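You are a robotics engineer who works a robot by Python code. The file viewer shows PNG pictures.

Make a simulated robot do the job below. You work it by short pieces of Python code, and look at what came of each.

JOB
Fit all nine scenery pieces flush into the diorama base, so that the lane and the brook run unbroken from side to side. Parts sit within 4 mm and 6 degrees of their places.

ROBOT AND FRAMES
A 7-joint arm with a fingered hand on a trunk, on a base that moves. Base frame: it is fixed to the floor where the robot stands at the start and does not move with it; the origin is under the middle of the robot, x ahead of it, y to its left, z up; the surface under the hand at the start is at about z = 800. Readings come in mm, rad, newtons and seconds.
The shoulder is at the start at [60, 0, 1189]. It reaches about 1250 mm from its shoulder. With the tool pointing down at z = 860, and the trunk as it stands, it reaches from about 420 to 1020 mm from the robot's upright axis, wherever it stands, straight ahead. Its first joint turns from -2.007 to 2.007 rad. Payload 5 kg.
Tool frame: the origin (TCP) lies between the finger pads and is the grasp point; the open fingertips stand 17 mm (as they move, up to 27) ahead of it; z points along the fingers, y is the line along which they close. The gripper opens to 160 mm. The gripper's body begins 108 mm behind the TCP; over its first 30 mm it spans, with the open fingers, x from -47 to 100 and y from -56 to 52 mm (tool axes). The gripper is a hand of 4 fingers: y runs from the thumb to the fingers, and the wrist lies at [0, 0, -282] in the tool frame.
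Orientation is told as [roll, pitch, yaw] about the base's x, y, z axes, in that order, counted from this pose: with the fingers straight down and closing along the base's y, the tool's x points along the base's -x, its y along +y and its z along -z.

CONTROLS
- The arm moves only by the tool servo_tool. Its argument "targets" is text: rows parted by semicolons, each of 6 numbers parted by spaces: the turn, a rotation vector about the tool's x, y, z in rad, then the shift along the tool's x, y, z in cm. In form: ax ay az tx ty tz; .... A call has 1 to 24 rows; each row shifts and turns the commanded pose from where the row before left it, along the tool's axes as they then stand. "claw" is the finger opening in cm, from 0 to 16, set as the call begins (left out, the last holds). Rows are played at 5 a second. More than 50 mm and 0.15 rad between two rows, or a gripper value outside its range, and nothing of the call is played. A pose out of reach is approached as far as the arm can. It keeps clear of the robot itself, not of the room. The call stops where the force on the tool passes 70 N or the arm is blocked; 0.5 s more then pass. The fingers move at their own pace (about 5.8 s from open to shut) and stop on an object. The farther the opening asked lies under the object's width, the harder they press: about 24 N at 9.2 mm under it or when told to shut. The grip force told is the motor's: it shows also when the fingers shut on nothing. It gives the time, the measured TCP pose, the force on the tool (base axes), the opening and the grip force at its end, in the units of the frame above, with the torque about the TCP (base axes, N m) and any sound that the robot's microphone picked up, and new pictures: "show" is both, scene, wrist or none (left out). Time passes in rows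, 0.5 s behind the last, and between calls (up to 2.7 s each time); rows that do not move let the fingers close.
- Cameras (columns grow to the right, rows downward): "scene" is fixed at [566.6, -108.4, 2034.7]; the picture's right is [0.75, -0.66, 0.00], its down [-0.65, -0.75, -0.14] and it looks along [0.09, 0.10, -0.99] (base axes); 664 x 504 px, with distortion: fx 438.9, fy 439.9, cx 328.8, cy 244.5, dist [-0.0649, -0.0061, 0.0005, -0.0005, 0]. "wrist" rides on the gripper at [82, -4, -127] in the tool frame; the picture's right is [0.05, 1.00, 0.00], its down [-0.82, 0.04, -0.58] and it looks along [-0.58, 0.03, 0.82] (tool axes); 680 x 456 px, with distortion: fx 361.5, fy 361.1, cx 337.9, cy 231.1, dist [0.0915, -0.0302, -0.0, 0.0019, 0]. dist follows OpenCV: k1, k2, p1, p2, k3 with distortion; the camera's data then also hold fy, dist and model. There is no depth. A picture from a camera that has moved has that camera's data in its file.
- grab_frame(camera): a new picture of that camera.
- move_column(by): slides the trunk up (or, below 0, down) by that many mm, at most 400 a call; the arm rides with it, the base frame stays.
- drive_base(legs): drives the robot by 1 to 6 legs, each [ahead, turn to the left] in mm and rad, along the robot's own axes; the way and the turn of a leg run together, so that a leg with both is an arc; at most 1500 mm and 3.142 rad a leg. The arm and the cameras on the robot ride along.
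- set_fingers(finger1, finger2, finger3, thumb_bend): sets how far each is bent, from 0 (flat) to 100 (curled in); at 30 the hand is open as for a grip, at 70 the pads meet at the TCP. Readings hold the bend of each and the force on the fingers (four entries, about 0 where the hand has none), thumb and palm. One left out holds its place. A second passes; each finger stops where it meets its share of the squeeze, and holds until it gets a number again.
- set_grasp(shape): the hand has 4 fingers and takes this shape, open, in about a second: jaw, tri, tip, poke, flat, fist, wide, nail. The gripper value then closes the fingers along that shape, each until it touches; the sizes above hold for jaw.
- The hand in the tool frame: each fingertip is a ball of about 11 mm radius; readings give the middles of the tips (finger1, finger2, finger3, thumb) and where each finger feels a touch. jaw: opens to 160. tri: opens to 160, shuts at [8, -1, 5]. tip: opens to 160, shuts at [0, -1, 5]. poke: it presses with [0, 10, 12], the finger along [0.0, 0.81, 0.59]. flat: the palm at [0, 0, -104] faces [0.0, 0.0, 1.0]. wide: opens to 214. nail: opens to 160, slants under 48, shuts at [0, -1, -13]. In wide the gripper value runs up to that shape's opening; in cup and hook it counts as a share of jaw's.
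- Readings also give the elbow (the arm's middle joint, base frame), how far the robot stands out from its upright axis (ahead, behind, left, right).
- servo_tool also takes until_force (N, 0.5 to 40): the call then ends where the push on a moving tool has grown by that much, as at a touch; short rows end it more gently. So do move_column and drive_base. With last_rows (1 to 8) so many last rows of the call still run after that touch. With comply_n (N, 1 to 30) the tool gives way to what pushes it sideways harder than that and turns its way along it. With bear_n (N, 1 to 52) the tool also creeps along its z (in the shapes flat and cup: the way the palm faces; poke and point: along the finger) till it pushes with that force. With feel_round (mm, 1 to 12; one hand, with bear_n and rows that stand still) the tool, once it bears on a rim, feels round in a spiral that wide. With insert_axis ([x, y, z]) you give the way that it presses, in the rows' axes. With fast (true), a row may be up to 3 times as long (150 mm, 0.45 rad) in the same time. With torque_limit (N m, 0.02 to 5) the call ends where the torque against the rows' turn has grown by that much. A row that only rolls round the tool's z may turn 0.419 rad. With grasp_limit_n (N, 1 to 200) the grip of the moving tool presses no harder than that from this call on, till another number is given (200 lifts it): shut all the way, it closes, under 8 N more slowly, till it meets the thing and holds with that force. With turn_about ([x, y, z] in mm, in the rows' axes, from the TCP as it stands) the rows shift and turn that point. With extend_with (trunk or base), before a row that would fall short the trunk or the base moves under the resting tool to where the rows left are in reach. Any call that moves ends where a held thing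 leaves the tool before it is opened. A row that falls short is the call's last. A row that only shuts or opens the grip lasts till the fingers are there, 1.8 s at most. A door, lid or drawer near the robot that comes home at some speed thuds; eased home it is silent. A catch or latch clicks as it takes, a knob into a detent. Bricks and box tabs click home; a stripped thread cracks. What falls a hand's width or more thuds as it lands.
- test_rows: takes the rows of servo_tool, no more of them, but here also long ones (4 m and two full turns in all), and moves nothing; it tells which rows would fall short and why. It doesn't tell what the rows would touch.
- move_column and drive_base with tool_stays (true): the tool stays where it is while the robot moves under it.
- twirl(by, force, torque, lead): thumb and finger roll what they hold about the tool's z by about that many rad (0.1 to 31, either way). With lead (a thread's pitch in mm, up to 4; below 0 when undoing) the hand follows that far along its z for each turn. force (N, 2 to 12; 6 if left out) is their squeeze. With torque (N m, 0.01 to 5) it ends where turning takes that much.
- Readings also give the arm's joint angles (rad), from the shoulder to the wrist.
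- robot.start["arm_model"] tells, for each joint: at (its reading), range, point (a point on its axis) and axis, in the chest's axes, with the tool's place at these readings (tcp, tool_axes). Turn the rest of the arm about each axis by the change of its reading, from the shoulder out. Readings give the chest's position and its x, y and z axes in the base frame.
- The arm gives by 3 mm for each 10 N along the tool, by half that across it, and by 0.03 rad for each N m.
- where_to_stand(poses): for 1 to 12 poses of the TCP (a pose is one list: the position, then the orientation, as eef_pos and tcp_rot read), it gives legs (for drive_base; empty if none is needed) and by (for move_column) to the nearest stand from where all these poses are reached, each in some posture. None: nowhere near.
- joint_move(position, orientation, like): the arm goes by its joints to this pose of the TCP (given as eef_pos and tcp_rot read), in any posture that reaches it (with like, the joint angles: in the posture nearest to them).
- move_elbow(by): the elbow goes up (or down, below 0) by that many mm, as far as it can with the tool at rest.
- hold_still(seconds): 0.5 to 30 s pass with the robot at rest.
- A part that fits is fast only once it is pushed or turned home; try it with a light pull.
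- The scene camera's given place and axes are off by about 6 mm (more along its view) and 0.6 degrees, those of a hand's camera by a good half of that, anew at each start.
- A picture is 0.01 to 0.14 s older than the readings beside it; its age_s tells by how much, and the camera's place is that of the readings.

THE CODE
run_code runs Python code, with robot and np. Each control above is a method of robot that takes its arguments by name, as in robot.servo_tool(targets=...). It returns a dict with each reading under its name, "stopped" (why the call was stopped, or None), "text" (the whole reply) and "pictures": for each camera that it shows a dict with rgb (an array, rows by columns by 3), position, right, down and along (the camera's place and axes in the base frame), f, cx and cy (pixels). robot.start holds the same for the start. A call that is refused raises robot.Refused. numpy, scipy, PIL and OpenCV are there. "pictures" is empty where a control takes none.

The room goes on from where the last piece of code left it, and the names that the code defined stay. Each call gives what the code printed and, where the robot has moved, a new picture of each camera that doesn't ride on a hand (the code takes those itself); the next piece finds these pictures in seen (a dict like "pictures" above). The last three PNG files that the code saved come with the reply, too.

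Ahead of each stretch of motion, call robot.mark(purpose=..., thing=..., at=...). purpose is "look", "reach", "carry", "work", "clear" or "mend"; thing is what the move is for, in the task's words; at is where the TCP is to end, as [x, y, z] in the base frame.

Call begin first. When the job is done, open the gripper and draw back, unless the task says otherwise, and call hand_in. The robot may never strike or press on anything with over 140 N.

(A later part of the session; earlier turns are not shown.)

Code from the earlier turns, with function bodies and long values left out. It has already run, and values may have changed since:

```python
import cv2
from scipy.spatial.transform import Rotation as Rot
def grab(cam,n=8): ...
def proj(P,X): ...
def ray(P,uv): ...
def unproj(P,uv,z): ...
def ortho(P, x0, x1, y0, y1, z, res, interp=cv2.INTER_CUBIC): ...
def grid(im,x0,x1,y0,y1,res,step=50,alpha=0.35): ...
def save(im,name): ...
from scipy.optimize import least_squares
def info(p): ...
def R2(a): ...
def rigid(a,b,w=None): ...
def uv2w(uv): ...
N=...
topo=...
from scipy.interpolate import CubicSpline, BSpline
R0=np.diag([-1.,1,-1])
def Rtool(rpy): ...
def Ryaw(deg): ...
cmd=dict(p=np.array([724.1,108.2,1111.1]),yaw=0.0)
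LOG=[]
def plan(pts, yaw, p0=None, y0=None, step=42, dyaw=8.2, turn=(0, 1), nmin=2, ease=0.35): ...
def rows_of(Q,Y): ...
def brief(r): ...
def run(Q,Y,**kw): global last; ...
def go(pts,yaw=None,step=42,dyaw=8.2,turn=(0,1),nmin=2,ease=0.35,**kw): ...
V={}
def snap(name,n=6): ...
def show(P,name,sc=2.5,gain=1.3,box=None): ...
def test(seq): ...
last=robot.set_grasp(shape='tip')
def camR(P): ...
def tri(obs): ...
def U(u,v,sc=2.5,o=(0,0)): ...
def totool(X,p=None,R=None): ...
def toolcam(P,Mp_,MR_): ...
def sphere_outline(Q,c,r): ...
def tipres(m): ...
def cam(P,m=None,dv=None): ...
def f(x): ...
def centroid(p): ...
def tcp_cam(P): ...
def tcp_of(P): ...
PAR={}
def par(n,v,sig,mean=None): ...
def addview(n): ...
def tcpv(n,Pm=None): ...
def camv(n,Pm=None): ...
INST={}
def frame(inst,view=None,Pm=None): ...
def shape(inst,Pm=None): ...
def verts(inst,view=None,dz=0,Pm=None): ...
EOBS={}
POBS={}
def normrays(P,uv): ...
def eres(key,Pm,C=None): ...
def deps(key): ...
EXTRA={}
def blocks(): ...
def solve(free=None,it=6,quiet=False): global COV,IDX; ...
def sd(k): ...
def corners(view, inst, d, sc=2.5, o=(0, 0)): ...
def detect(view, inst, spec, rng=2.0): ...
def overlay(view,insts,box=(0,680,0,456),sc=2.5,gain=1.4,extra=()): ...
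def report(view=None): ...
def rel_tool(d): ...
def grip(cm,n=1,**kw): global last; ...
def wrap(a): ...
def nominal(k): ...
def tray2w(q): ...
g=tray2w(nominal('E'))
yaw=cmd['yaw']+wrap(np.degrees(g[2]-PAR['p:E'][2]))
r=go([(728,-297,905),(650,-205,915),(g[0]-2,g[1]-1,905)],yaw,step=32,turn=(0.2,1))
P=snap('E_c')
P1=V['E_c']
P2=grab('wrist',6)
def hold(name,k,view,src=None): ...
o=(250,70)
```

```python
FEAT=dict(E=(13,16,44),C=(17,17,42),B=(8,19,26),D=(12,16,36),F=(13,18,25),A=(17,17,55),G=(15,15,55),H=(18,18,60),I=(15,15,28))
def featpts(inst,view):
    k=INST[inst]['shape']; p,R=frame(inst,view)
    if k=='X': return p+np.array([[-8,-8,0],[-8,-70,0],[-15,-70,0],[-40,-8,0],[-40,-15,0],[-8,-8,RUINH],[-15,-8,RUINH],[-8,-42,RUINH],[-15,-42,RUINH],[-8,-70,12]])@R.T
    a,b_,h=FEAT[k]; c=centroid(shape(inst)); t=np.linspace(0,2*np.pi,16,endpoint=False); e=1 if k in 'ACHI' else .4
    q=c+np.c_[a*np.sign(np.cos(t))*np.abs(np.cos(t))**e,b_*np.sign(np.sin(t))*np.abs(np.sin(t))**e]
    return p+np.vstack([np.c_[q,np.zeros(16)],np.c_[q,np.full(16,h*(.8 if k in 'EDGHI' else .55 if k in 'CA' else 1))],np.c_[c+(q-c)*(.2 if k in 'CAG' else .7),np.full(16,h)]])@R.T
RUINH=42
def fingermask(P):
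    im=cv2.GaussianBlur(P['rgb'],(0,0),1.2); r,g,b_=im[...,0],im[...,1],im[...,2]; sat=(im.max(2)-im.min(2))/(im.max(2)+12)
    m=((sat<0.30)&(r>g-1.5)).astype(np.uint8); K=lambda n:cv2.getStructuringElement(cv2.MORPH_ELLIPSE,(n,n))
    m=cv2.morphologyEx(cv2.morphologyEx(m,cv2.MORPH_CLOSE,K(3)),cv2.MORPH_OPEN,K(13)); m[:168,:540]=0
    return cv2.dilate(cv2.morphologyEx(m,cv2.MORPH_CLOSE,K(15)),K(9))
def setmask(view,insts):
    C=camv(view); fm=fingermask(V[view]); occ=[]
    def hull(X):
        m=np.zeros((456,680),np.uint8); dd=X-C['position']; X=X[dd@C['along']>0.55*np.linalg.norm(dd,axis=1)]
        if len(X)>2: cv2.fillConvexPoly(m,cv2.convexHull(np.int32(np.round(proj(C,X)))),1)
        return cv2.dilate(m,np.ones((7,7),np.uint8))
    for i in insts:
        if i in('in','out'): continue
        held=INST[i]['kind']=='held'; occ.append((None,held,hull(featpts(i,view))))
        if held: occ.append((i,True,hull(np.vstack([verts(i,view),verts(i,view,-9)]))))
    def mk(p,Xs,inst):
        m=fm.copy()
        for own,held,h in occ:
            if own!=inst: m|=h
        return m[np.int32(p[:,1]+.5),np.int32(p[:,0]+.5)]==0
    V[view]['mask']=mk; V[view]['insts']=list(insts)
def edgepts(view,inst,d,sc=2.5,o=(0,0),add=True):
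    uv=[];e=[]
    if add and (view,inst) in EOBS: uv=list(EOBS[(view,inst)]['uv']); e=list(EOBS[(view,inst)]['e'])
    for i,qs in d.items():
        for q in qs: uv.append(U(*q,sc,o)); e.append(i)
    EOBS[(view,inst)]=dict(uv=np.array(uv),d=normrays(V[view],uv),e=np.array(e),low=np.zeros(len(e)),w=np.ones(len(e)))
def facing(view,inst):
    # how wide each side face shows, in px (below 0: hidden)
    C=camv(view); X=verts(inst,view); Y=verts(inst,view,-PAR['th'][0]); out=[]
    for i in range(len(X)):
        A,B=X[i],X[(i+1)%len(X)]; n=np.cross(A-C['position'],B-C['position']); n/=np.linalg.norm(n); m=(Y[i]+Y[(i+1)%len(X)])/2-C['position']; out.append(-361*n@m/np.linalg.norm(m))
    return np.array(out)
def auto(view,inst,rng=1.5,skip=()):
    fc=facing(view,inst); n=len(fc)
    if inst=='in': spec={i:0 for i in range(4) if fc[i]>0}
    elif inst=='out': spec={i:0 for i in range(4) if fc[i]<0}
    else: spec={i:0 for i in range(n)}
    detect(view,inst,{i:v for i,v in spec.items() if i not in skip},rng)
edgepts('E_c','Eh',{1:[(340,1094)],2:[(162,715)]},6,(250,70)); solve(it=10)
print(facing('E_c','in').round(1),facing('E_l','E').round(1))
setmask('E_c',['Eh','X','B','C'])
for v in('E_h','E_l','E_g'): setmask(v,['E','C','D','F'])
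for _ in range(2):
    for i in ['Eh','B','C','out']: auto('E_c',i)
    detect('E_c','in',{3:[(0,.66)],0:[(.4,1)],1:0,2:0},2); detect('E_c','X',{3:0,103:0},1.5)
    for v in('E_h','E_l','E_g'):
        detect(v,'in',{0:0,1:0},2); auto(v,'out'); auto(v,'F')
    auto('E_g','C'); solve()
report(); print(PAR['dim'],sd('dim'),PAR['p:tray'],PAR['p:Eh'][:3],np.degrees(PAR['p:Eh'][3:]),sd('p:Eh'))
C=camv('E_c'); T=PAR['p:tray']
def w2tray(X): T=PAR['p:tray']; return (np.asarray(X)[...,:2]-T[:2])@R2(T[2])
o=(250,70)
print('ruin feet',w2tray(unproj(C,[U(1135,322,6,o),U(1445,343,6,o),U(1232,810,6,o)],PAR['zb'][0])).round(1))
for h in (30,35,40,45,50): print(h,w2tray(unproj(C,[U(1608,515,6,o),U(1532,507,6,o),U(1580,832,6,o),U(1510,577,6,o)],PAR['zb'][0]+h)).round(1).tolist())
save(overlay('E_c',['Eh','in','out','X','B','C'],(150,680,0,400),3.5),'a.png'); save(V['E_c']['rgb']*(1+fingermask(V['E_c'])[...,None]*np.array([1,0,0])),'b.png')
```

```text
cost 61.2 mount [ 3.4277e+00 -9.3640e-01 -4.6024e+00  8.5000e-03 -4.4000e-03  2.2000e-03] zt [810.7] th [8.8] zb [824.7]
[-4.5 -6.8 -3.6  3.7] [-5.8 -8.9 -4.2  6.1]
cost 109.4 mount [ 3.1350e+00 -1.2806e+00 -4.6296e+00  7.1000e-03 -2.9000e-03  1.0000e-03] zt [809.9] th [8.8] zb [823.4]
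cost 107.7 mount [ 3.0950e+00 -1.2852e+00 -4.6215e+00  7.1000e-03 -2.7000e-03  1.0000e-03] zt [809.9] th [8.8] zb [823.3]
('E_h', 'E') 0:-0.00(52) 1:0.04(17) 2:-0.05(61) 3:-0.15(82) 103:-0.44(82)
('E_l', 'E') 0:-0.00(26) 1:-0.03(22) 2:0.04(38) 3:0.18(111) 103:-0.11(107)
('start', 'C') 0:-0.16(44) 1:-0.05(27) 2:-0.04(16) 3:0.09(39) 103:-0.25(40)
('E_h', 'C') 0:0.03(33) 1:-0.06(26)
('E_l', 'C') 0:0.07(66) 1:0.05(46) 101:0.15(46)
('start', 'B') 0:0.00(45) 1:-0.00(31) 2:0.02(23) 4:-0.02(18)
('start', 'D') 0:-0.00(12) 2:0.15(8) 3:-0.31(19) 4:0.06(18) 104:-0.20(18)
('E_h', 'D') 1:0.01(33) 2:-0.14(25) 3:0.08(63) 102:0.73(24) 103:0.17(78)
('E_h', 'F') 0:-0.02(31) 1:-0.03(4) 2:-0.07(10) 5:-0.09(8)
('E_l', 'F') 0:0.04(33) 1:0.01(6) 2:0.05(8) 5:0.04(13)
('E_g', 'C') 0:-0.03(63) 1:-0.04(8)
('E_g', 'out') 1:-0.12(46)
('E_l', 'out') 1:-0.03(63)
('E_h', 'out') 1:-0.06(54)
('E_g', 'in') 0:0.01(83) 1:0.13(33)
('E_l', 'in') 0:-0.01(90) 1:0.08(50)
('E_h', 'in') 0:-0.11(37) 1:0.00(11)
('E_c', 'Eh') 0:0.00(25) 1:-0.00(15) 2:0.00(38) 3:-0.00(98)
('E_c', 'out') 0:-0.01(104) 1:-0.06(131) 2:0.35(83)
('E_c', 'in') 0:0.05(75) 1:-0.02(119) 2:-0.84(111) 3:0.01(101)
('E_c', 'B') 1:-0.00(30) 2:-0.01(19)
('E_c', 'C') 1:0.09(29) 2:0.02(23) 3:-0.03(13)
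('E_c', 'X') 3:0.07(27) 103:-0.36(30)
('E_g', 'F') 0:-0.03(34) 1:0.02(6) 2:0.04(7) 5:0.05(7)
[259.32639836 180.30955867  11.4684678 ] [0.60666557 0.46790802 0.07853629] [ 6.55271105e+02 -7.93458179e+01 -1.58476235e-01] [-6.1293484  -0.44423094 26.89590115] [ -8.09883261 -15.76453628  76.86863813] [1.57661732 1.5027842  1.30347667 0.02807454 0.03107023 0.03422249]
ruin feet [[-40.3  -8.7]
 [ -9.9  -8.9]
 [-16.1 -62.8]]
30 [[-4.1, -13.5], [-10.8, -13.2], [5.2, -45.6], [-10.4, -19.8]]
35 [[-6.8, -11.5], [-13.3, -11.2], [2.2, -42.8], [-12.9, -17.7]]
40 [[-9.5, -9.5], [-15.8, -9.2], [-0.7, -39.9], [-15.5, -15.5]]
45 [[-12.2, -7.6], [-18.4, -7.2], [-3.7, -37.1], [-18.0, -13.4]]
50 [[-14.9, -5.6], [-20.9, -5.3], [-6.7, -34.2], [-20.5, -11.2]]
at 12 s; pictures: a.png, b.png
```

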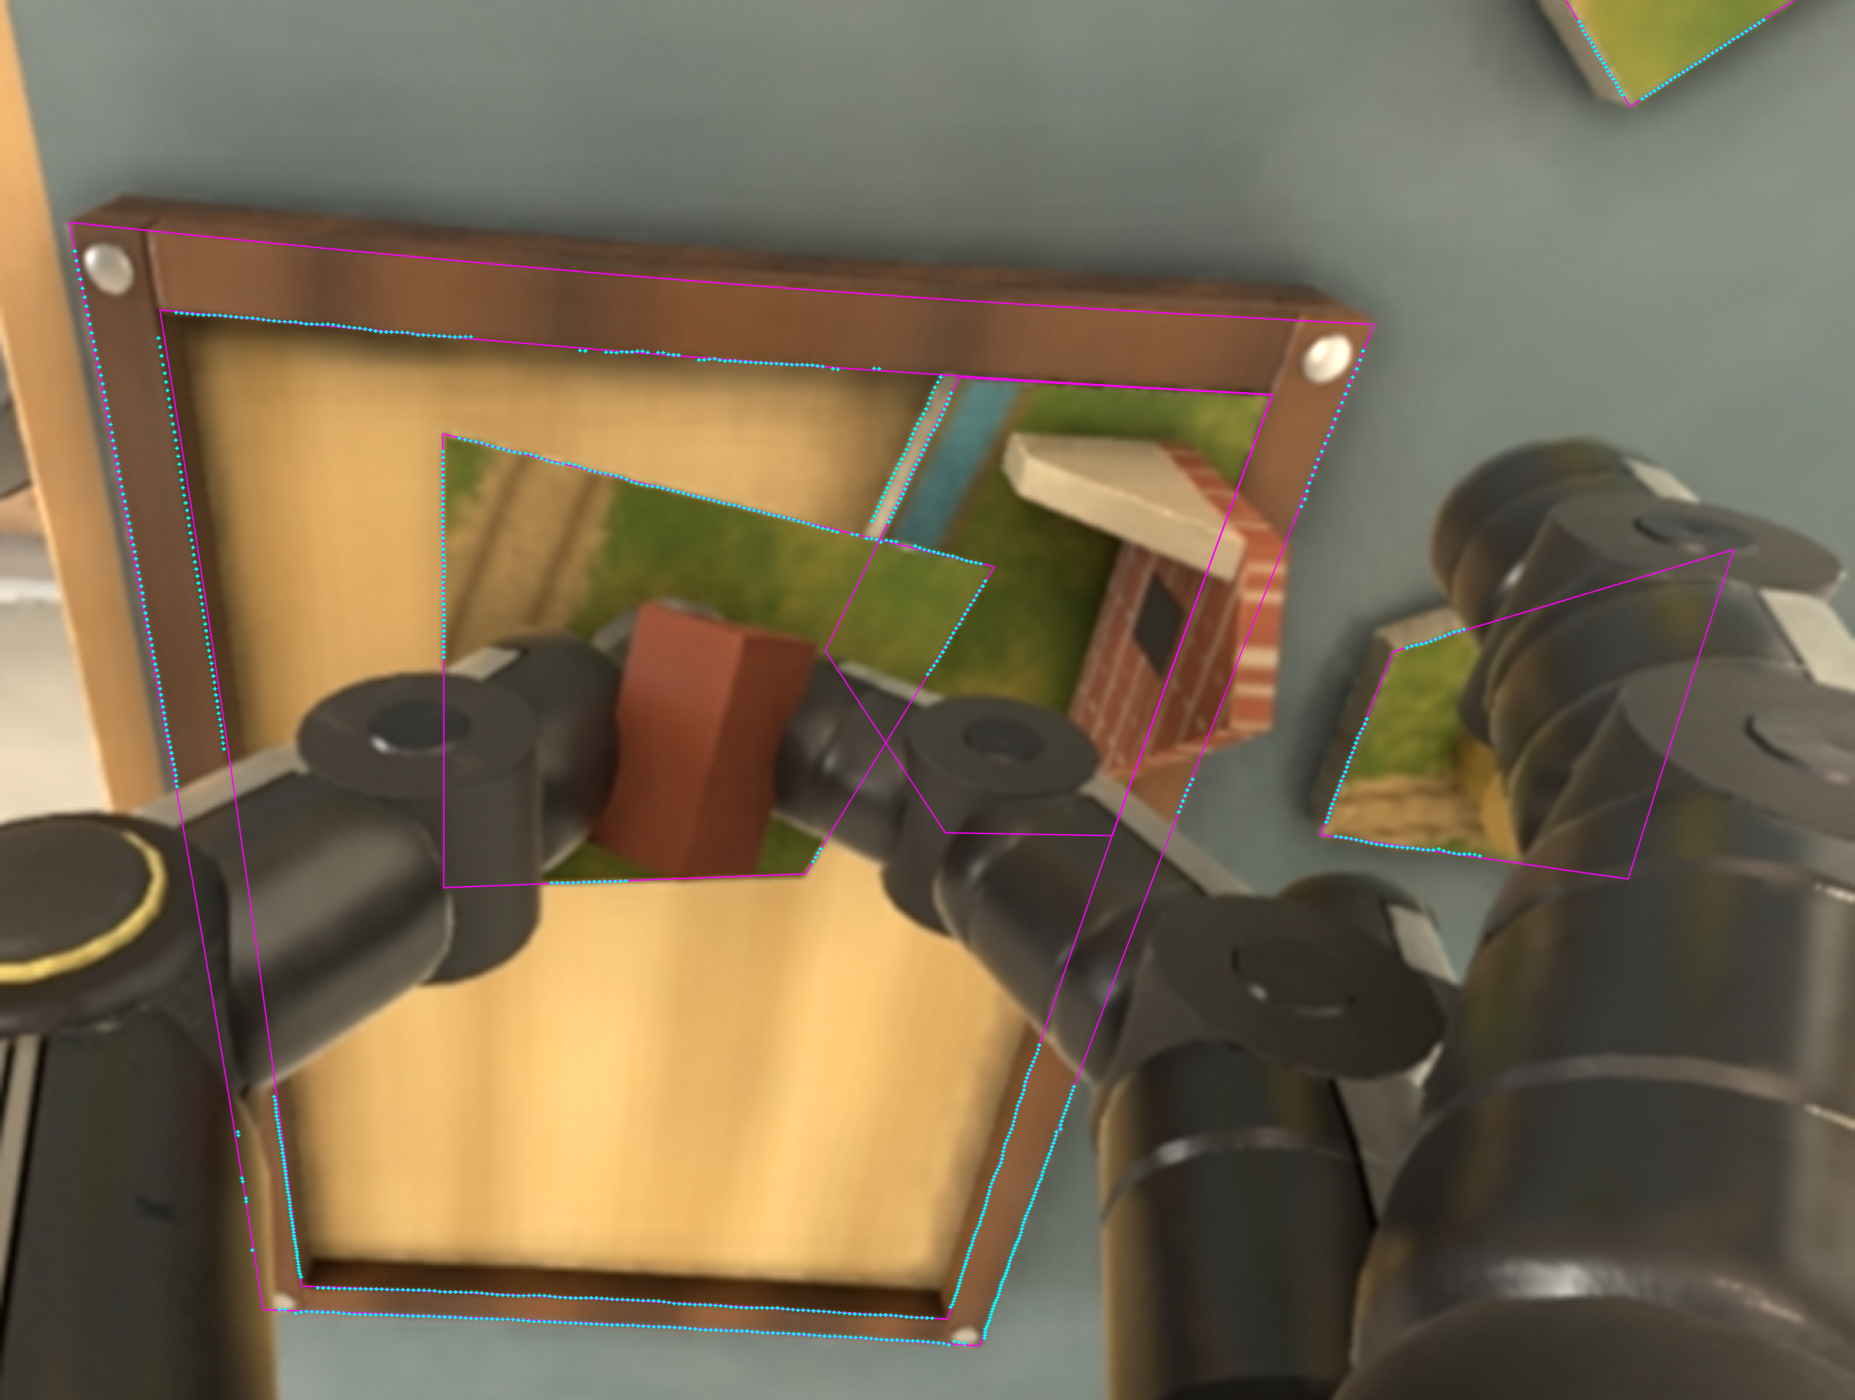

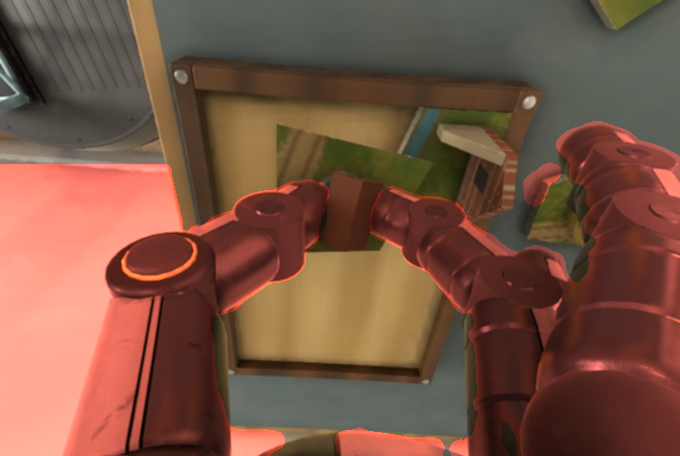

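```python
def featobs(view,inst,name,uv,init=None,sig=0.7):
    if 'f:'+name not in PAR: par('f:'+name,init,15)
    def f_(Pm):
        p,R=frame(inst,view,Pm); return (proj(camv(view,Pm),p+R@Pm['f:'+name])-uv)/sig
    EXTRA[(view,name)]=(deps((view,inst))+['f:'+name],f_)
init=dict(e1=[-11,15,32],e2=[11,15,32],e3=[-11,-15,32],e4=[11,-15,32],r1=[0,15,42],r2=[0,-15,42])
for view,inst,sc,o_,pts in [('E_h','E',8,(260,70),[(505,492),(820,508),(490,892),(783,900),(665,550),(638,950)]),('E_l','E',4,(200,0),[(468,766),(681,777),(464,994),(653,1000),(577,816),(557,1048)]),
   ('E_c','Eh',6,(250,70),[(501,611),(800,683),(413,1022),(692,1078),(675,667),(567,1088)])]:
    for (n,v),q in zip(init.items(),pts): featobs(view,inst,'E'+n,np.array(U(*q,sc,o_)),v)
solve(); print(PAR['p:Eh'][:3],np.degrees(PAR['p:Eh'][3:]),sd('p:Eh')); print({n:PAR['f:E'+n].round(1).tolist() for n in init},centroid(shape('E')))
def line_sd(s,i,p):
    # signed distance of p outside edge i of the clockwise polygon s
    a,b_=s[i],s[(i+1)%len(s)]; d=(b_-a)/np.linalg.norm(b_-a); return (p-a)@np.array([-d[1],d[0]])
def placed(k,q): return PAR['s:'+k].reshape(-1,2)@R2(q[2]).T+q[:2]
def fE(q):
    s=placed('E',q); return np.r_[-s[[3,0],1]-0.5,line_sd(shape('X'),3,s[[0,1]])-1.0]
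s_=least_squares(fE,nominal('E')); qE=s_.x; print(qE,s_.fun,placed('E',qE).round(1),shape('X').round(1))
def hand_for(held,q,dz=0):
    g=tray2w(q); Rg=np.eye(3); Rg[:2,:2]=R2(g[2]); h=PAR['p:'+held]
    Rh=R0@Rot.from_rotvec([h[3],h[4],0]).as_matrix()@Rot.from_rotvec([0,0,h[5]]).as_matrix(); R=Rg@Rh.T
    return np.array([g[0],g[1],PAR['zb'][0]+dz])-R@h[:3],R
def rpy(R): return np.degrees(Rot.from_matrix(R@R0).as_euler('xyz'))
p,R=hand_for('Eh',qE); print(p,rpy(R))
ru=[]
for u in np.arange(9,67,1.5):
    hh=np.interp(u,[9,32,66],[40,56,15])
    for h in np.arange(0,hh+1,2): ru+=[(-9.5,-u,h),(-16,-u,h)]
for v in np.arange(16,41,1.5):
    hh=np.interp(v,[16,40],[40,10])
    for h in np.arange(0,hh+1,2): ru+=[(-v,-9,h),(-v,-15.5,h)]
RUIN=np.array(ru)
def segd(X,a,b_):
    t=np.clip((X-a)@(b_-a)/((b_-a)@(b_-a)),0,1); return np.linalg.norm(X-a-t[:,None]*(b_-a),axis=1).min()
def handcaps(w,spare):
    h=w/2
    return dict(f1=[((30,48,-108),(30,*spare),12)],f3=[((-30,48,-108),(-30,*spare),12)],
      f2=[((0,h+11,6),(0,h+28,-13),11),((0,h+28,-13),(0,41+.8*h,-50),12.5),((0,41+.8*h,-50),(0,48,-108),13)],
      th=[((0,-h-13,4.2),(0,-h-21,-18),13.5),((0,-h-21,-18),(0,-40-.8*h,-56),15),((0,-40-.8*h,-56),(0,-45,-108),19)])
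def clear(X,p,R,w,spare):
    Xt=(X-p)@R; return {n:round(min(segd(Xt,np.array(a,float),np.array(b_,float))-r_ for a,b_,r_ in c),1) for n,c in handcaps(w,spare).items()}
pX,RX=frame('X'); RW=pX+RUIN@RX.T
for sp in [(123,-13),(113,-6),(94,4.5),(70,8)]: print(sp,clear(RW,p,R,14,sp),clear(RW,p,R,40,sp),'tips z',[(p+R@np.array([x,*sp]))[2].round(1)-11 for x in(30,-30)])
```

```text
cost 114.5 mount [ 3.1039e+00 -1.2720e+00 -4.6285e+00  7.2000e-03 -2.8000e-03  1.0000e-03] zt [810.] th [8.8] zb [823.3]
[-6.63010762 -0.67105201 28.094981  ] [ -5.40503828 -18.4250681   77.52382317] [1.48089135 1.45999136 0.99211745 0.00564509 0.00719723 0.0335211 ]
{'e1': [-10.4, 14.8, 33.5], 'e2': [11.1, 14.8, 32.6], 'e3': [-9.6, -14.9, 33.2], 'e4': [11.9, -15.2, 31.4], 'r1': [0.4, 14.9, 42.0], 'r2': [0.9, -14.6, 41.8]} [0.40936468 0.06398592]
[-9.42049975e+01 -2.73879558e+01 -1.79532950e-02] [ 0.04791473 -0.04791473 -0.07178689  0.07178689] [[ -52.2   -0.5]
 [ -66.2  -51.6]
 [-119.7  -63.7]
 [-131.6   -0.5]] [[  0.    0. ]
 [  0.  -90. ]
 [-34.  -92. ]
 [-65.1 -51.7]
 [-51.1  -0.2]]
[556.01106922 -94.19131561 852.00445006] [  5.59902053  18.39657522 -86.72973782]
(123, -13) {'f1': np.float64(28.8), 'f3': np.float64(16.3), 'f2': np.float64(27.5), 'th': np.float64(64.6)} {'f1': np.float64(28.8), 'f3': np.float64(16.3), 'f2': np.float64(17.6), 'th': np.float64(77.3)} tips z [np.float64(874.1), np.float64(855.2)]
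(113, -6) {'f1': np.float64(20.8), 'f3': np.float64(8.2), 'f2': np.float64(27.5), 'th': np.float64(64.6)} {'f1': np.float64(20.8), 'f3': np.float64(8.2), 'f2': np.float64(17.6), 'th': np.float64(77.3)} tips z [np.float64(866.6), np.float64(847.7)]
(94, 4.5) {'f1': np.float64(12.2), 'f3': np.float64(-7.5), 'f2': np.float64(27.5), 'th': np.float64(64.6)} {'f1': np.float64(12.2), 'f3': np.float64(-7.5), 'f2': np.float64(17.6), 'th': np.float64(77.3)} tips z [np.float64(854.9), np.float64(836.0)]
(70, 8) {'f1': np.float64(12.9), 'f3': np.float64(-7.1), 'f2': np.float64(27.5), 'th': np.float64(64.6)} {'f1': np.float64(12.9), 'f3': np.float64(-7.1), 'f2': np.float64(17.6), 'th': np.float64(77.3)} tips z [np.float64(849.4), np.float64(830.5)]
at 12 s; pictures: none, as the robot has not moved
```

```python
cmd['rp']=np.zeros(2)
def Rc(e): return Rtool(np.radians(e))
def ecmd(): return np.r_[cmd['rp'],cmd['yaw']]
def plan(pts,e1,step=42,dyaw=8.2,turn=(0,1),nmin=2,ease=0.35):
    p0=cmd['p']; e0=ecmd()
    P=np.array([p0]+[np.array(p,float) for p in pts]); k=min(2,len(P)-1)
    kn=np.r_[[0]*k,np.linspace(0,1,len(P)-k+1),[1]*k]; C=BSpline(kn,P,k)(np.linspace(0,1,600))
    s=np.r_[0,np.cumsum(np.linalg.norm(np.diff(C,axis=0),axis=1))]+np.arange(600)*1e-12
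    def prof(t,a):
        t=np.clip(t,0,1)
        if a<=0: return t
        return np.where(t<a,t*t/(2*a),np.where(t>1-a,1-a-(1-t)**2/(2*a),t-a/2))/(1-a)
    for n in range(nmin,200):
        t=np.linspace(0,1,n+1); ss=prof(t,ease)*s[-1]
        Q=np.stack([np.interp(ss,s,C[:,i]) for i in range(3)],1)
        Y=e0+(e1-e0)*prof((t-turn[0])/(turn[1]-turn[0]),0.1)[:,None]
        if np.linalg.norm(np.diff(Q,axis=0),axis=1).max()<=step and np.linalg.norm(np.diff(Y,axis=0),axis=1).max()<=dyaw: break
    return Q,Y
def rows_of(Q,Y):
    out=[]
    for i in range(1,len(Q)):
        Ra=Rc(Y[i-1]); out.append('%.6f %.6f %.6f %.5f %.5f %.5f'%(*Rot.from_matrix(Ra.T@Rc(Y[i])).as_rotvec(),*(Ra.T@(Q[i]-Q[i-1])/10)))
    return out
def brief(r):
    print('t',r['clock'],'stop',r['stopped'],'pos',r['eef_pos'],'rot',np.degrees(r['tcp_rot']).round(2).tolist(),'| cmd',cmd['p'].round(1).tolist(),ecmd().round(2).tolist(),'| F',r['force'],'T',r['ft_torque'],'w',r['grip_width'],'ff',r['finger_force'],'bend',r['bend'],r['finger forces'])
def run(Q,Y,**kw):
    global last
    rows=rows_of(Q,Y); n=len(rows); parts=int(np.ceil(n/24)); i=0
    for j in range(parts):
        m=int(np.ceil((n-i)/(parts-j)))
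        r=robot.servo_tool(targets='; '.join(rows[i:i+m]),**kw); i+=m; last=r
        cmd['p']=Q[i].copy(); cmd['yaw']=float(Y[i][2]); cmd['rp']=Y[i][:2].copy(); LOG.append((cmd['p'].copy(),ecmd(),r)); brief(r)
        if 'sound' in r['text'] : print([l for l in r['text'].split('\n') if 'sound' in l])
        if r['stopped']:
            print(r['text']); cmd['p']=np.array(r['eef_pos']); break
    return r
def go(pts,yaw=None,rp=None,step=42,dyaw=8.2,turn=(0,1),nmin=2,ease=0.35,**kw):
    e1=np.r_[cmd['rp'] if rp is None else rp,cmd['yaw'] if yaw is None else yaw]
    Q,Y=plan(pts,e1,step=step,dyaw=dyaw,turn=turn,nmin=nmin,ease=ease); return run(Q,Y,**kw)
def test(seq):
    Q=np.array([cmd['p']]+[s[0] for s in seq],float); Y=np.array([ecmd()]+[np.r_[0,0,s[1]] if np.isscalar(s[1]) else s[1] for s in seq],float)
    print(robot.test_rows(targets='; '.join(rows_of(Q,Y)))['text'])
def rel_tool(d): return cmd['p']+Rc(ecmd())@np.array(d,float)
np.set_printoptions(suppress=True,linewidth=200)
qE[2]=qE[2]
for d in [(-6,-6),(-10,-10),(-6,-14),(-14,-14),(-6,-20)]:
    p,R=hand_for('Eh',qE+[*d,0],4); print(d,p.round(1),{k:float(v) for k,v in clear(RW,p,R,14,(94,4.5)).items()},clear(RW,p,R,14,(85,8))['f3'])
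test([(p,rpy(R))])
```

```text
(-6, -6) [549.1 -99.2 856. ] {'f1': 8.2, 'f3': -9.6, 'f2': 35.8, 'th': 72.5} -11.4
(-10, -10) [ 544.6 -102.5  856. ] {'f1': 4.9, 'f3': -11.6, 'f2': 40.5, 'th': 77.4} -11.3
(-6, -14) [ 547.9 -107.1  856. ] {'f1': 1.0, 'f3': -7.4, 'f2': 37.4, 'th': 75.0} -9.9
(-14, -14) [ 540.  -105.8  856. ] {'f1': 3.0, 'f3': -9.9, 'f2': 45.0, 'th': 82.4} -7.8
(-6, -20) [ 546.9 -113.   856. ] {'f1': -3.9, 'f3': -5.3, 'f2': 38.9, 'th': 77.3} -8.9
every row is in reach
fingertips at the last pose, as now bent (base frame): [[639.0, -80.0, 869.0], [563.0, -111.0, 853.0], [643.0, -137.0, 851.0], [531.0, -112.0, 852.0]]
at 12 s; pictures: scene
```

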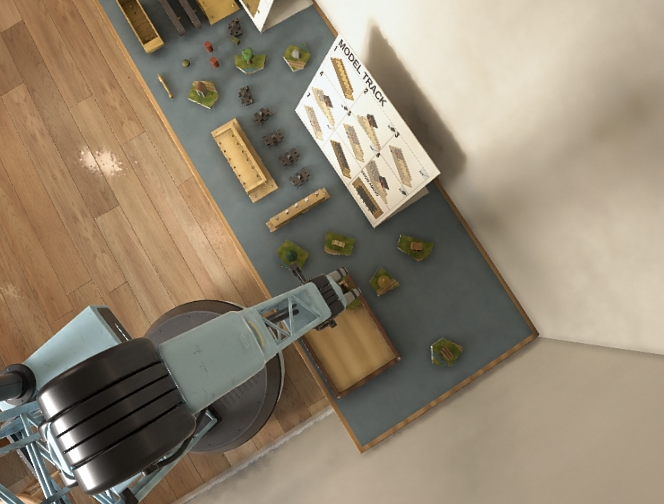

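```python
p,R=hand_for('Eh',qE+[-3,-3,0],32); e=rpy(R); print(clear(RW,p,R,14,(94,4.5)))
Q,Y=plan([p],e,dyaw=5); print([min(clear(RW,q,Rc(y),14,(94,4.5)).values()) for q,y in zip(Q,Y)])
assert min(min(clear(RW,q,Rc(y),14,(94,4.5)).values()) for q,y in zip(Q,Y))>3
r=run(Q,Y)
last=robot.set_fingers(finger1=0,finger3=0); print(last['text'])
P=snap('E_c2'); addview('E_c2'); save(overlay('E_c2',['Eh','in','out','X']),'a.png')
```

```text
{'f1': np.float64(28.4), 'f3': np.float64(-0.3), 'f2': np.float64(40.3), 'th': np.float64(78.8)}
[np.float64(18.7), np.float64(15.8), np.float64(11.0), np.float64(5.6), np.float64(1.6), np.float64(-0.3)]
Traceback (most recent call last):
  File "code21", line 4, in <module>
    assert min(min(clear(RW,q,Rc(y),14,(94,4.5)).values()) for q,y in zip(Q,Y))>3
           ^^^^^^^^^^^^^^^^^^^^^^^^^^^^^^^^^^^^^^^^^^^^^^^^^^^^^^^^^^^^^^^^^^^^^^
AssertionError
at 12 s; pictures: none, as the robot has not moved
```

```python
last=robot.set_fingers(finger1=0,finger3=0); print(last['text'])
P=snap('E_c2'); addview('E_c2'); save(overlay('E_c2',['Eh','in','out','X']),'a.png')
```

```text
clock: 13.0
eef_pos: [556.1, -89.5, 904.7]
tcp_rot: [-0.002, 0.003, -1.705]
force: [0.4, 0.4, -0.2]
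mean force: [0.08, -0.12, -0.57]
ft_torque: [-0.02, -0.05, 0.03]
grip_width: 119.2
finger_force: 15.5
shape: fingers
bend: [10.0, 67.0, 10.0, 68.0]
finger forces: [0.0, 18.3, 0.0, 0.0, 11.9, 0.1]
fingertips: [[30.0, 115.3, -6.4], [-0.1, 16.9, 5.5], [-30.4, 115.1, -7.0], [-0.4, -15.2, 3.3]]
touch: [-, [-0.3, 14.7, 5.9], -, [-1.0, -9.1, 0.9]]
joint angles: [0.185, 0.534, 0.009, 2.224, -0.005, 0.386, -0.038]
elbow: [344.6, -52.7, 1595.4]
trunk travel left (down, up): [-544.0, 446.0]
robot x, y, heading: [-2.6, 0.8, -0.002]
stands out: [691.0, 310.0, 350.0, 350.0]
chest position: [-0.0, -0.6, 1189.1]
chest axes: [[1.0, 0.0, -0.0001], [0.0, 1.0, 0.0], [0.0001, 0.0, 1.0]]
at 13 s; pictures: scene, a.png
```

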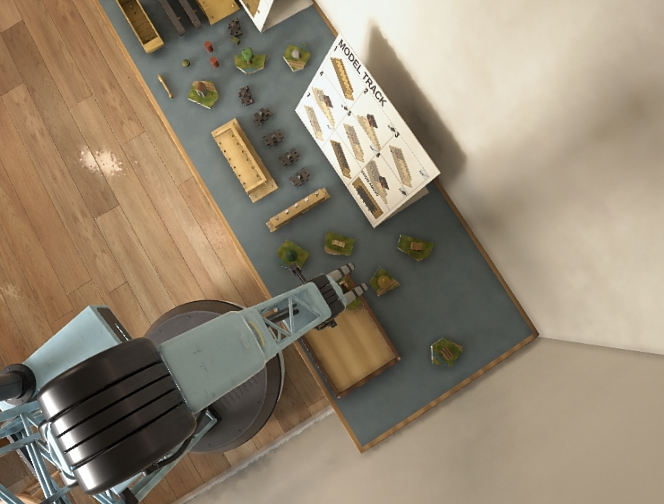

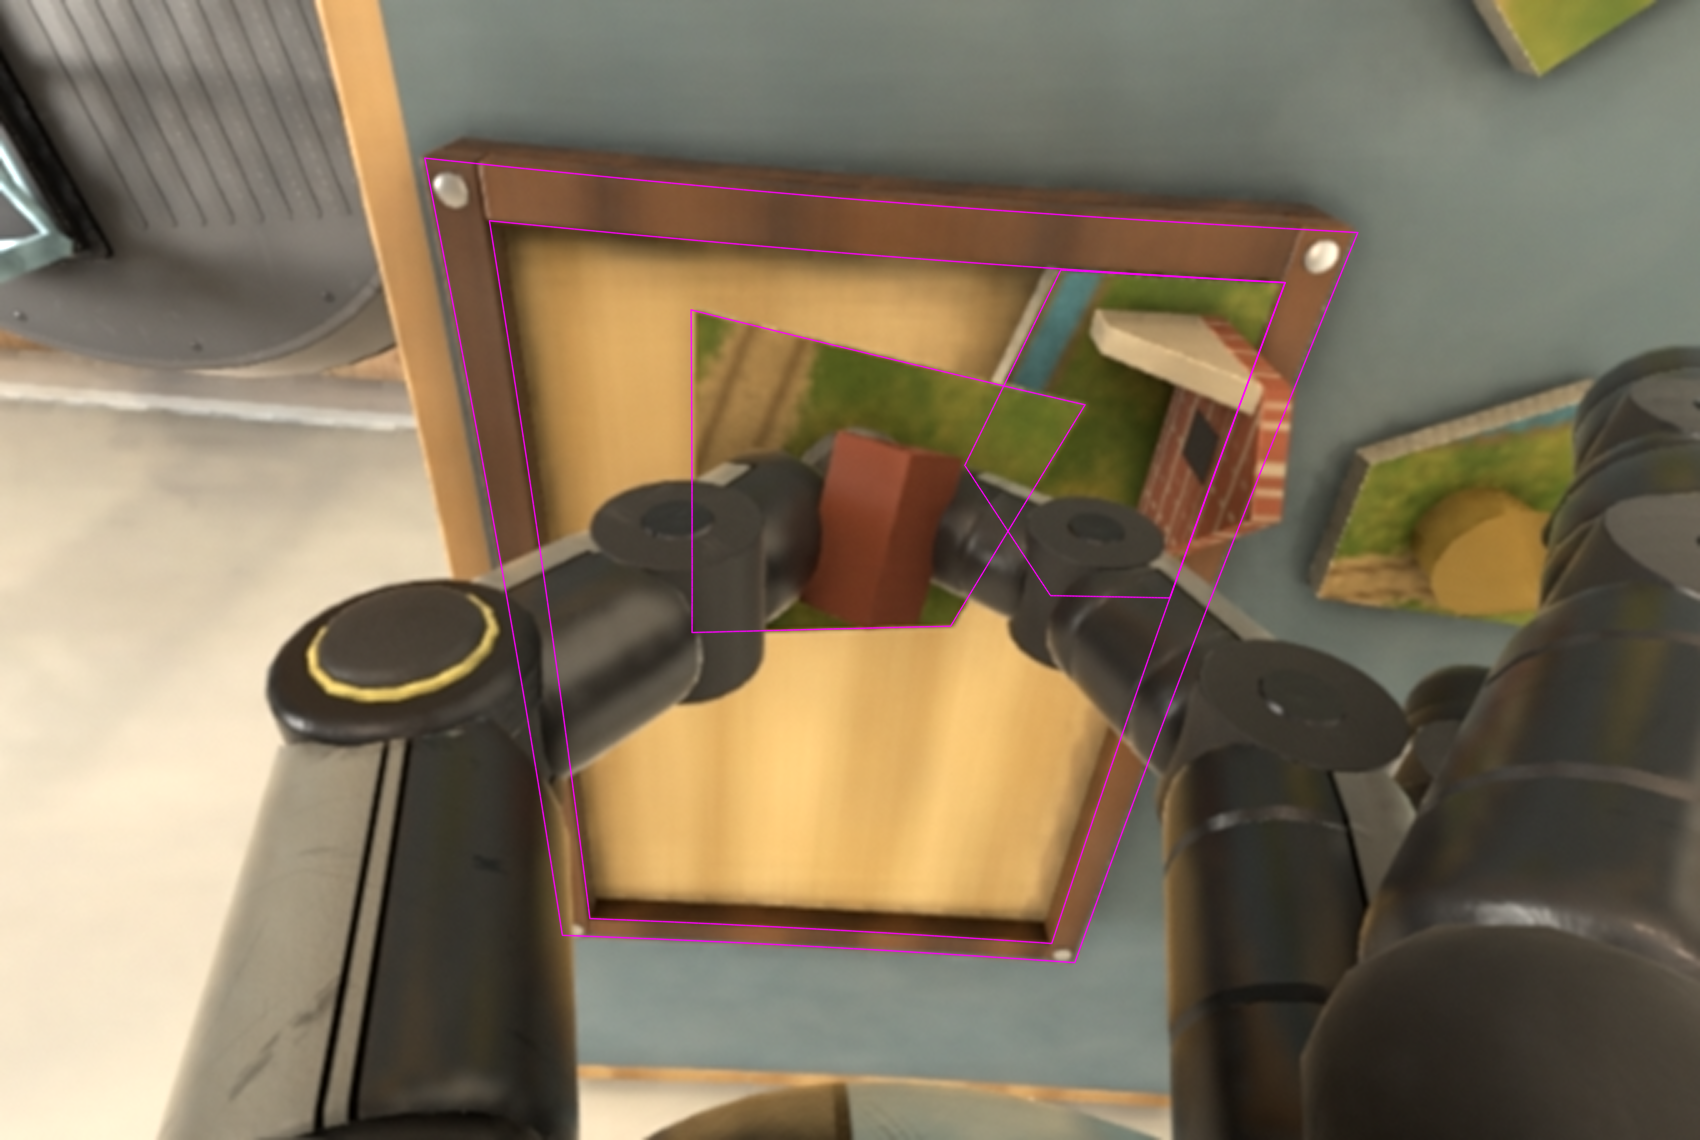

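```python
p,R=hand_for('Eh',qE+[-3.5,-3,0],13); e=rpy(R)
Q,Y=plan([p],e,dyaw=5); print([float(min(clear(RW,q,Rc(y),14,(115,-6.5)).values())) for q,y in zip(Q,Y)])
r=run(Q,Y); print(r['fingertips'])
P=snap('E_p'); addview('E_p'); save(overlay('E_p',['Eh','in','out','X']),'a.png')
```

```text
[35.3, 32.4, 25.9, 19.8, 14.8, 12.9]
t 14.5 stop None pos [553.2, -95.7, 866.7] rot [5.73, 18.33, -86.8] | cmd [552.1, -96.6, 865.0] [5.6, 18.4, -86.73] | F [0.4, 0.3, -0.9] T [-0.04, 0.05, 0.02] w 122.4 ff 14.3 bend [7.0, 67.0, 8.0, 68.0] [0.0, 17.8, 0.0, 0.0, 11.7, 0.1]
[[29.6, 118.3, -10.6], [-0.1, 16.9, 5.5], [-29.9, 117.7, -9.4], [-0.4, -15.2, 3.3]]
at 14 s; pictures: scene, a.png
```

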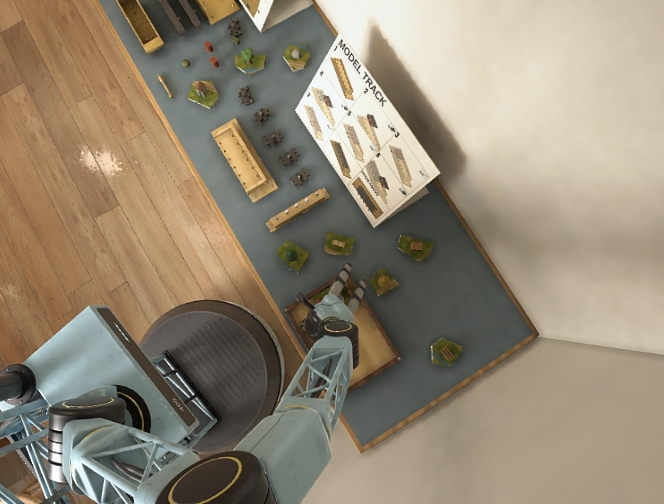

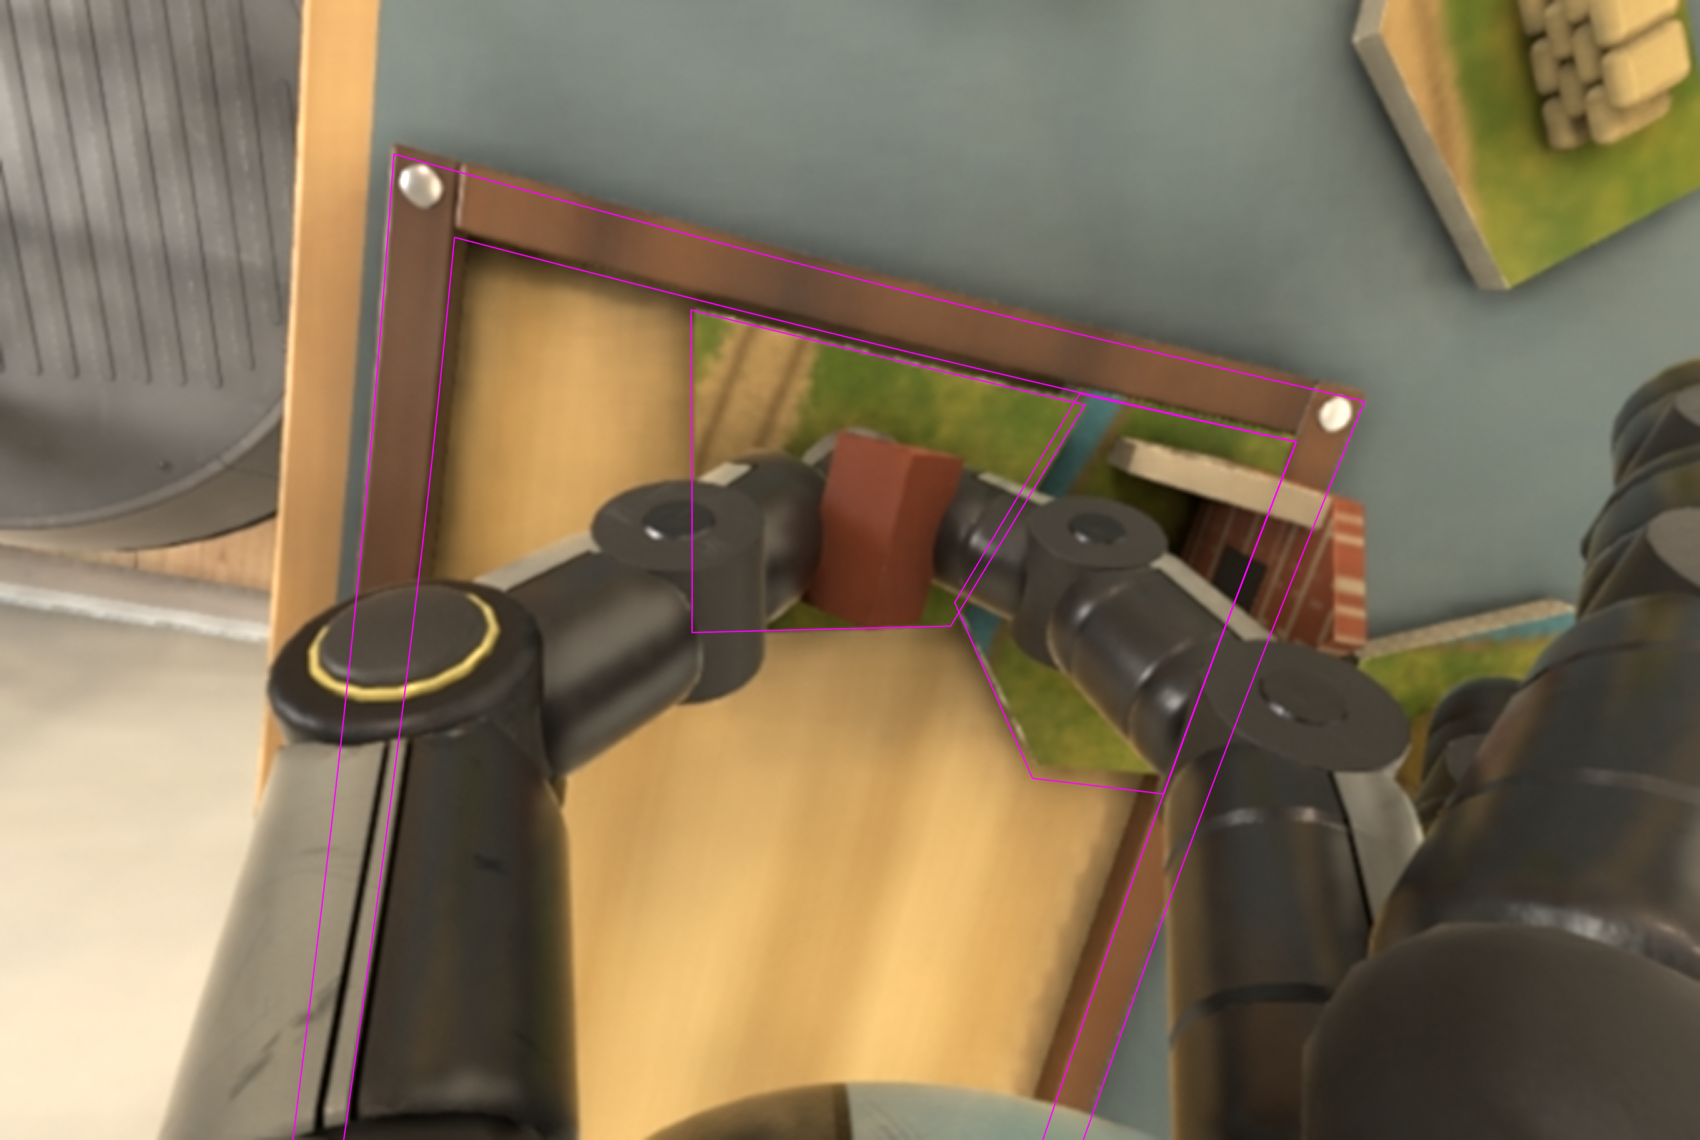

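```python
print(last['elbow'],last['stands out'],last['joint angles'])
def rehold(new,old):
    par('p:'+new,PAR['p:'+old],[5,5,5,.1,.1,.1]); INST[new]=dict(INST[old])
rehold('Eh2','Eh'); PAR['p:Eh2'][1]+=0.9
EXTRA['Eh2']=(['p:Eh','p:Eh2'],lambda Pm:(Pm['p:Eh2']-Pm['p:Eh'])/[1,2,1,.01,.01,.02])
corners('E_p','B',{2:(1508,288),3:(1381,34)}); corners('E_p','out',{0:(1365,393),3:(393,146)}); corners('E_p','in',{3:(457,231)})
corners('E_p','X',{2:(1036,765)}); edgepts('E_p','X',{1:[(1140,773)],2:[(970,625)]})
for n,a,b_,c in [('TL',(1323,256),(1321,256),(1335,413)),('BL',(452,191),(450,189),(421,186))]:
    par('x:screw'+n,unproj(camv('E_c'),U(*a),824)[0],30); POBS[('E_c','screw'+n)]=np.array(U(*a)); POBS[('E_c2','screw'+n)]=np.array(U(*b_)); POBS[('E_p','screw'+n)]=np.array(U(*c))
solve(); RUINH=56
setmask('E_p',['Eh2','X','B','C']); setmask('E_c2',['Eh2','X','B','C'])
for _ in range(2):
    for i in ['Eh2','B','C','out']: auto('E_c2',i,2)
    for i in ['Eh2','B']: auto('E_p',i,2)
    detect('E_p','out',{2:[(.7,1)],3:0}); detect('E_p','C',{3:0}); detect('E_p','in',{3:[(0,.25)],0:[(.4,.8)]},2); detect('E_p','X',{1:0,2:0},1.5); detect('E_c2','X',{3:0},1.5); detect('E_c2','in',{3:[(0,.66)],0:[(.4,1)],1:0},2)
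    solve()
report(['E_p','E_c2']); print(PAR['dim'],PAR['p:tray'],PAR['p:Eh2'],shape('X').round(1))
def intray(inst,view):
    c,R=frame(inst,view); pX,RX=frame('X'); Rl=RX.T@R; return (c-pX)@RX,np.degrees(Rot.from_matrix(Rl).as_euler('xyz'))
s_=least_squares(fE,nominal('E')); qE=s_.x; print(qE[:2],np.degrees(qE[2]),s_.fun,intray('Eh2','E_p'))
save(overlay('E_p',['Eh2','in','out','X','B','C'],(140,680,0,400),3.5),'a.png'); show(V['E_p'],'b.png',6,1.5,(250,560,80,320))
```

```text
[335.2, -213.0, 1552.1] [686.0, 310.0, 350.0, 350.0] [0.709, 0.684, 0.384, 2.215, 0.279, 0.342, -0.703]
cost 121.1 mount [ 3.3899 -1.2455 -4.9074  0.0067 -0.0034  0.0017] zt [810.2] th [8.8] zb [823.5]
cost 167.7 mount [ 3.6928 -1.127  -4.9825  0.0073 -0.0046  0.0019] zt [810.1] th [8.8] zb [823.6]
cost 167.4 mount [ 3.7015 -1.1252 -4.9824  0.0074 -0.0046  0.0019] zt [810.1] th [8.8] zb [823.6]
('E_p', 'B') 1:-0.05(52)
('E_p', 'out') 2:0.00(90) 3:-0.23(262)
('E_p', 'in') 0:0.11(81) 3:0.22(48)
('E_p', 'X') 1:0.01(30) 2:-0.00(37)
('E_c2', 'Eh2') 0:0.08(26) 1:0.00(22) 2:0.03(38) 3:0.41(87)
('E_c2', 'B') 1:0.01(30) 2:0.03(19)
('E_c2', 'C') 1:0.03(26) 2:-0.05(20) 3:-0.04(52)
('E_c2', 'out') 0:0.01(96) 1:-0.03(130) 2:0.05(80)
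('E_p', 'Eh2') 0:0.01(28) 1:-0.11(22) 2:0.02(35) 3:-0.53(104)
('E_p', 'C') 3:0.08(36)
('E_c2', 'X') 3:0.01(27)
('E_c2', 'in') 0:0.01(77) 1:-0.04(118) 3:0.09(98)
[259.92506845 179.71405991  11.60418627] [655.0631663  -78.49698407  -0.15859141] [-6.21700516  0.08714309 27.59078537 -0.10142565 -0.32907522  1.3545455 ] [[  0.    0. ]
 [ -0.3 -86.8]
 [-32.9 -90.1]
 [-64.9 -52.1]
 [-50.8  -0.3]]
[-93.96849809 -27.51864563] -1.0740425491075754 [ 0.07325355 -0.07325355 -0.10937964  0.10937964] (array([-95.94184442, -30.14537937,  15.16884912]), array([-0.62742065,  0.23068405, -0.93799848]))
at 14 s; pictures: a.png, b.png
```

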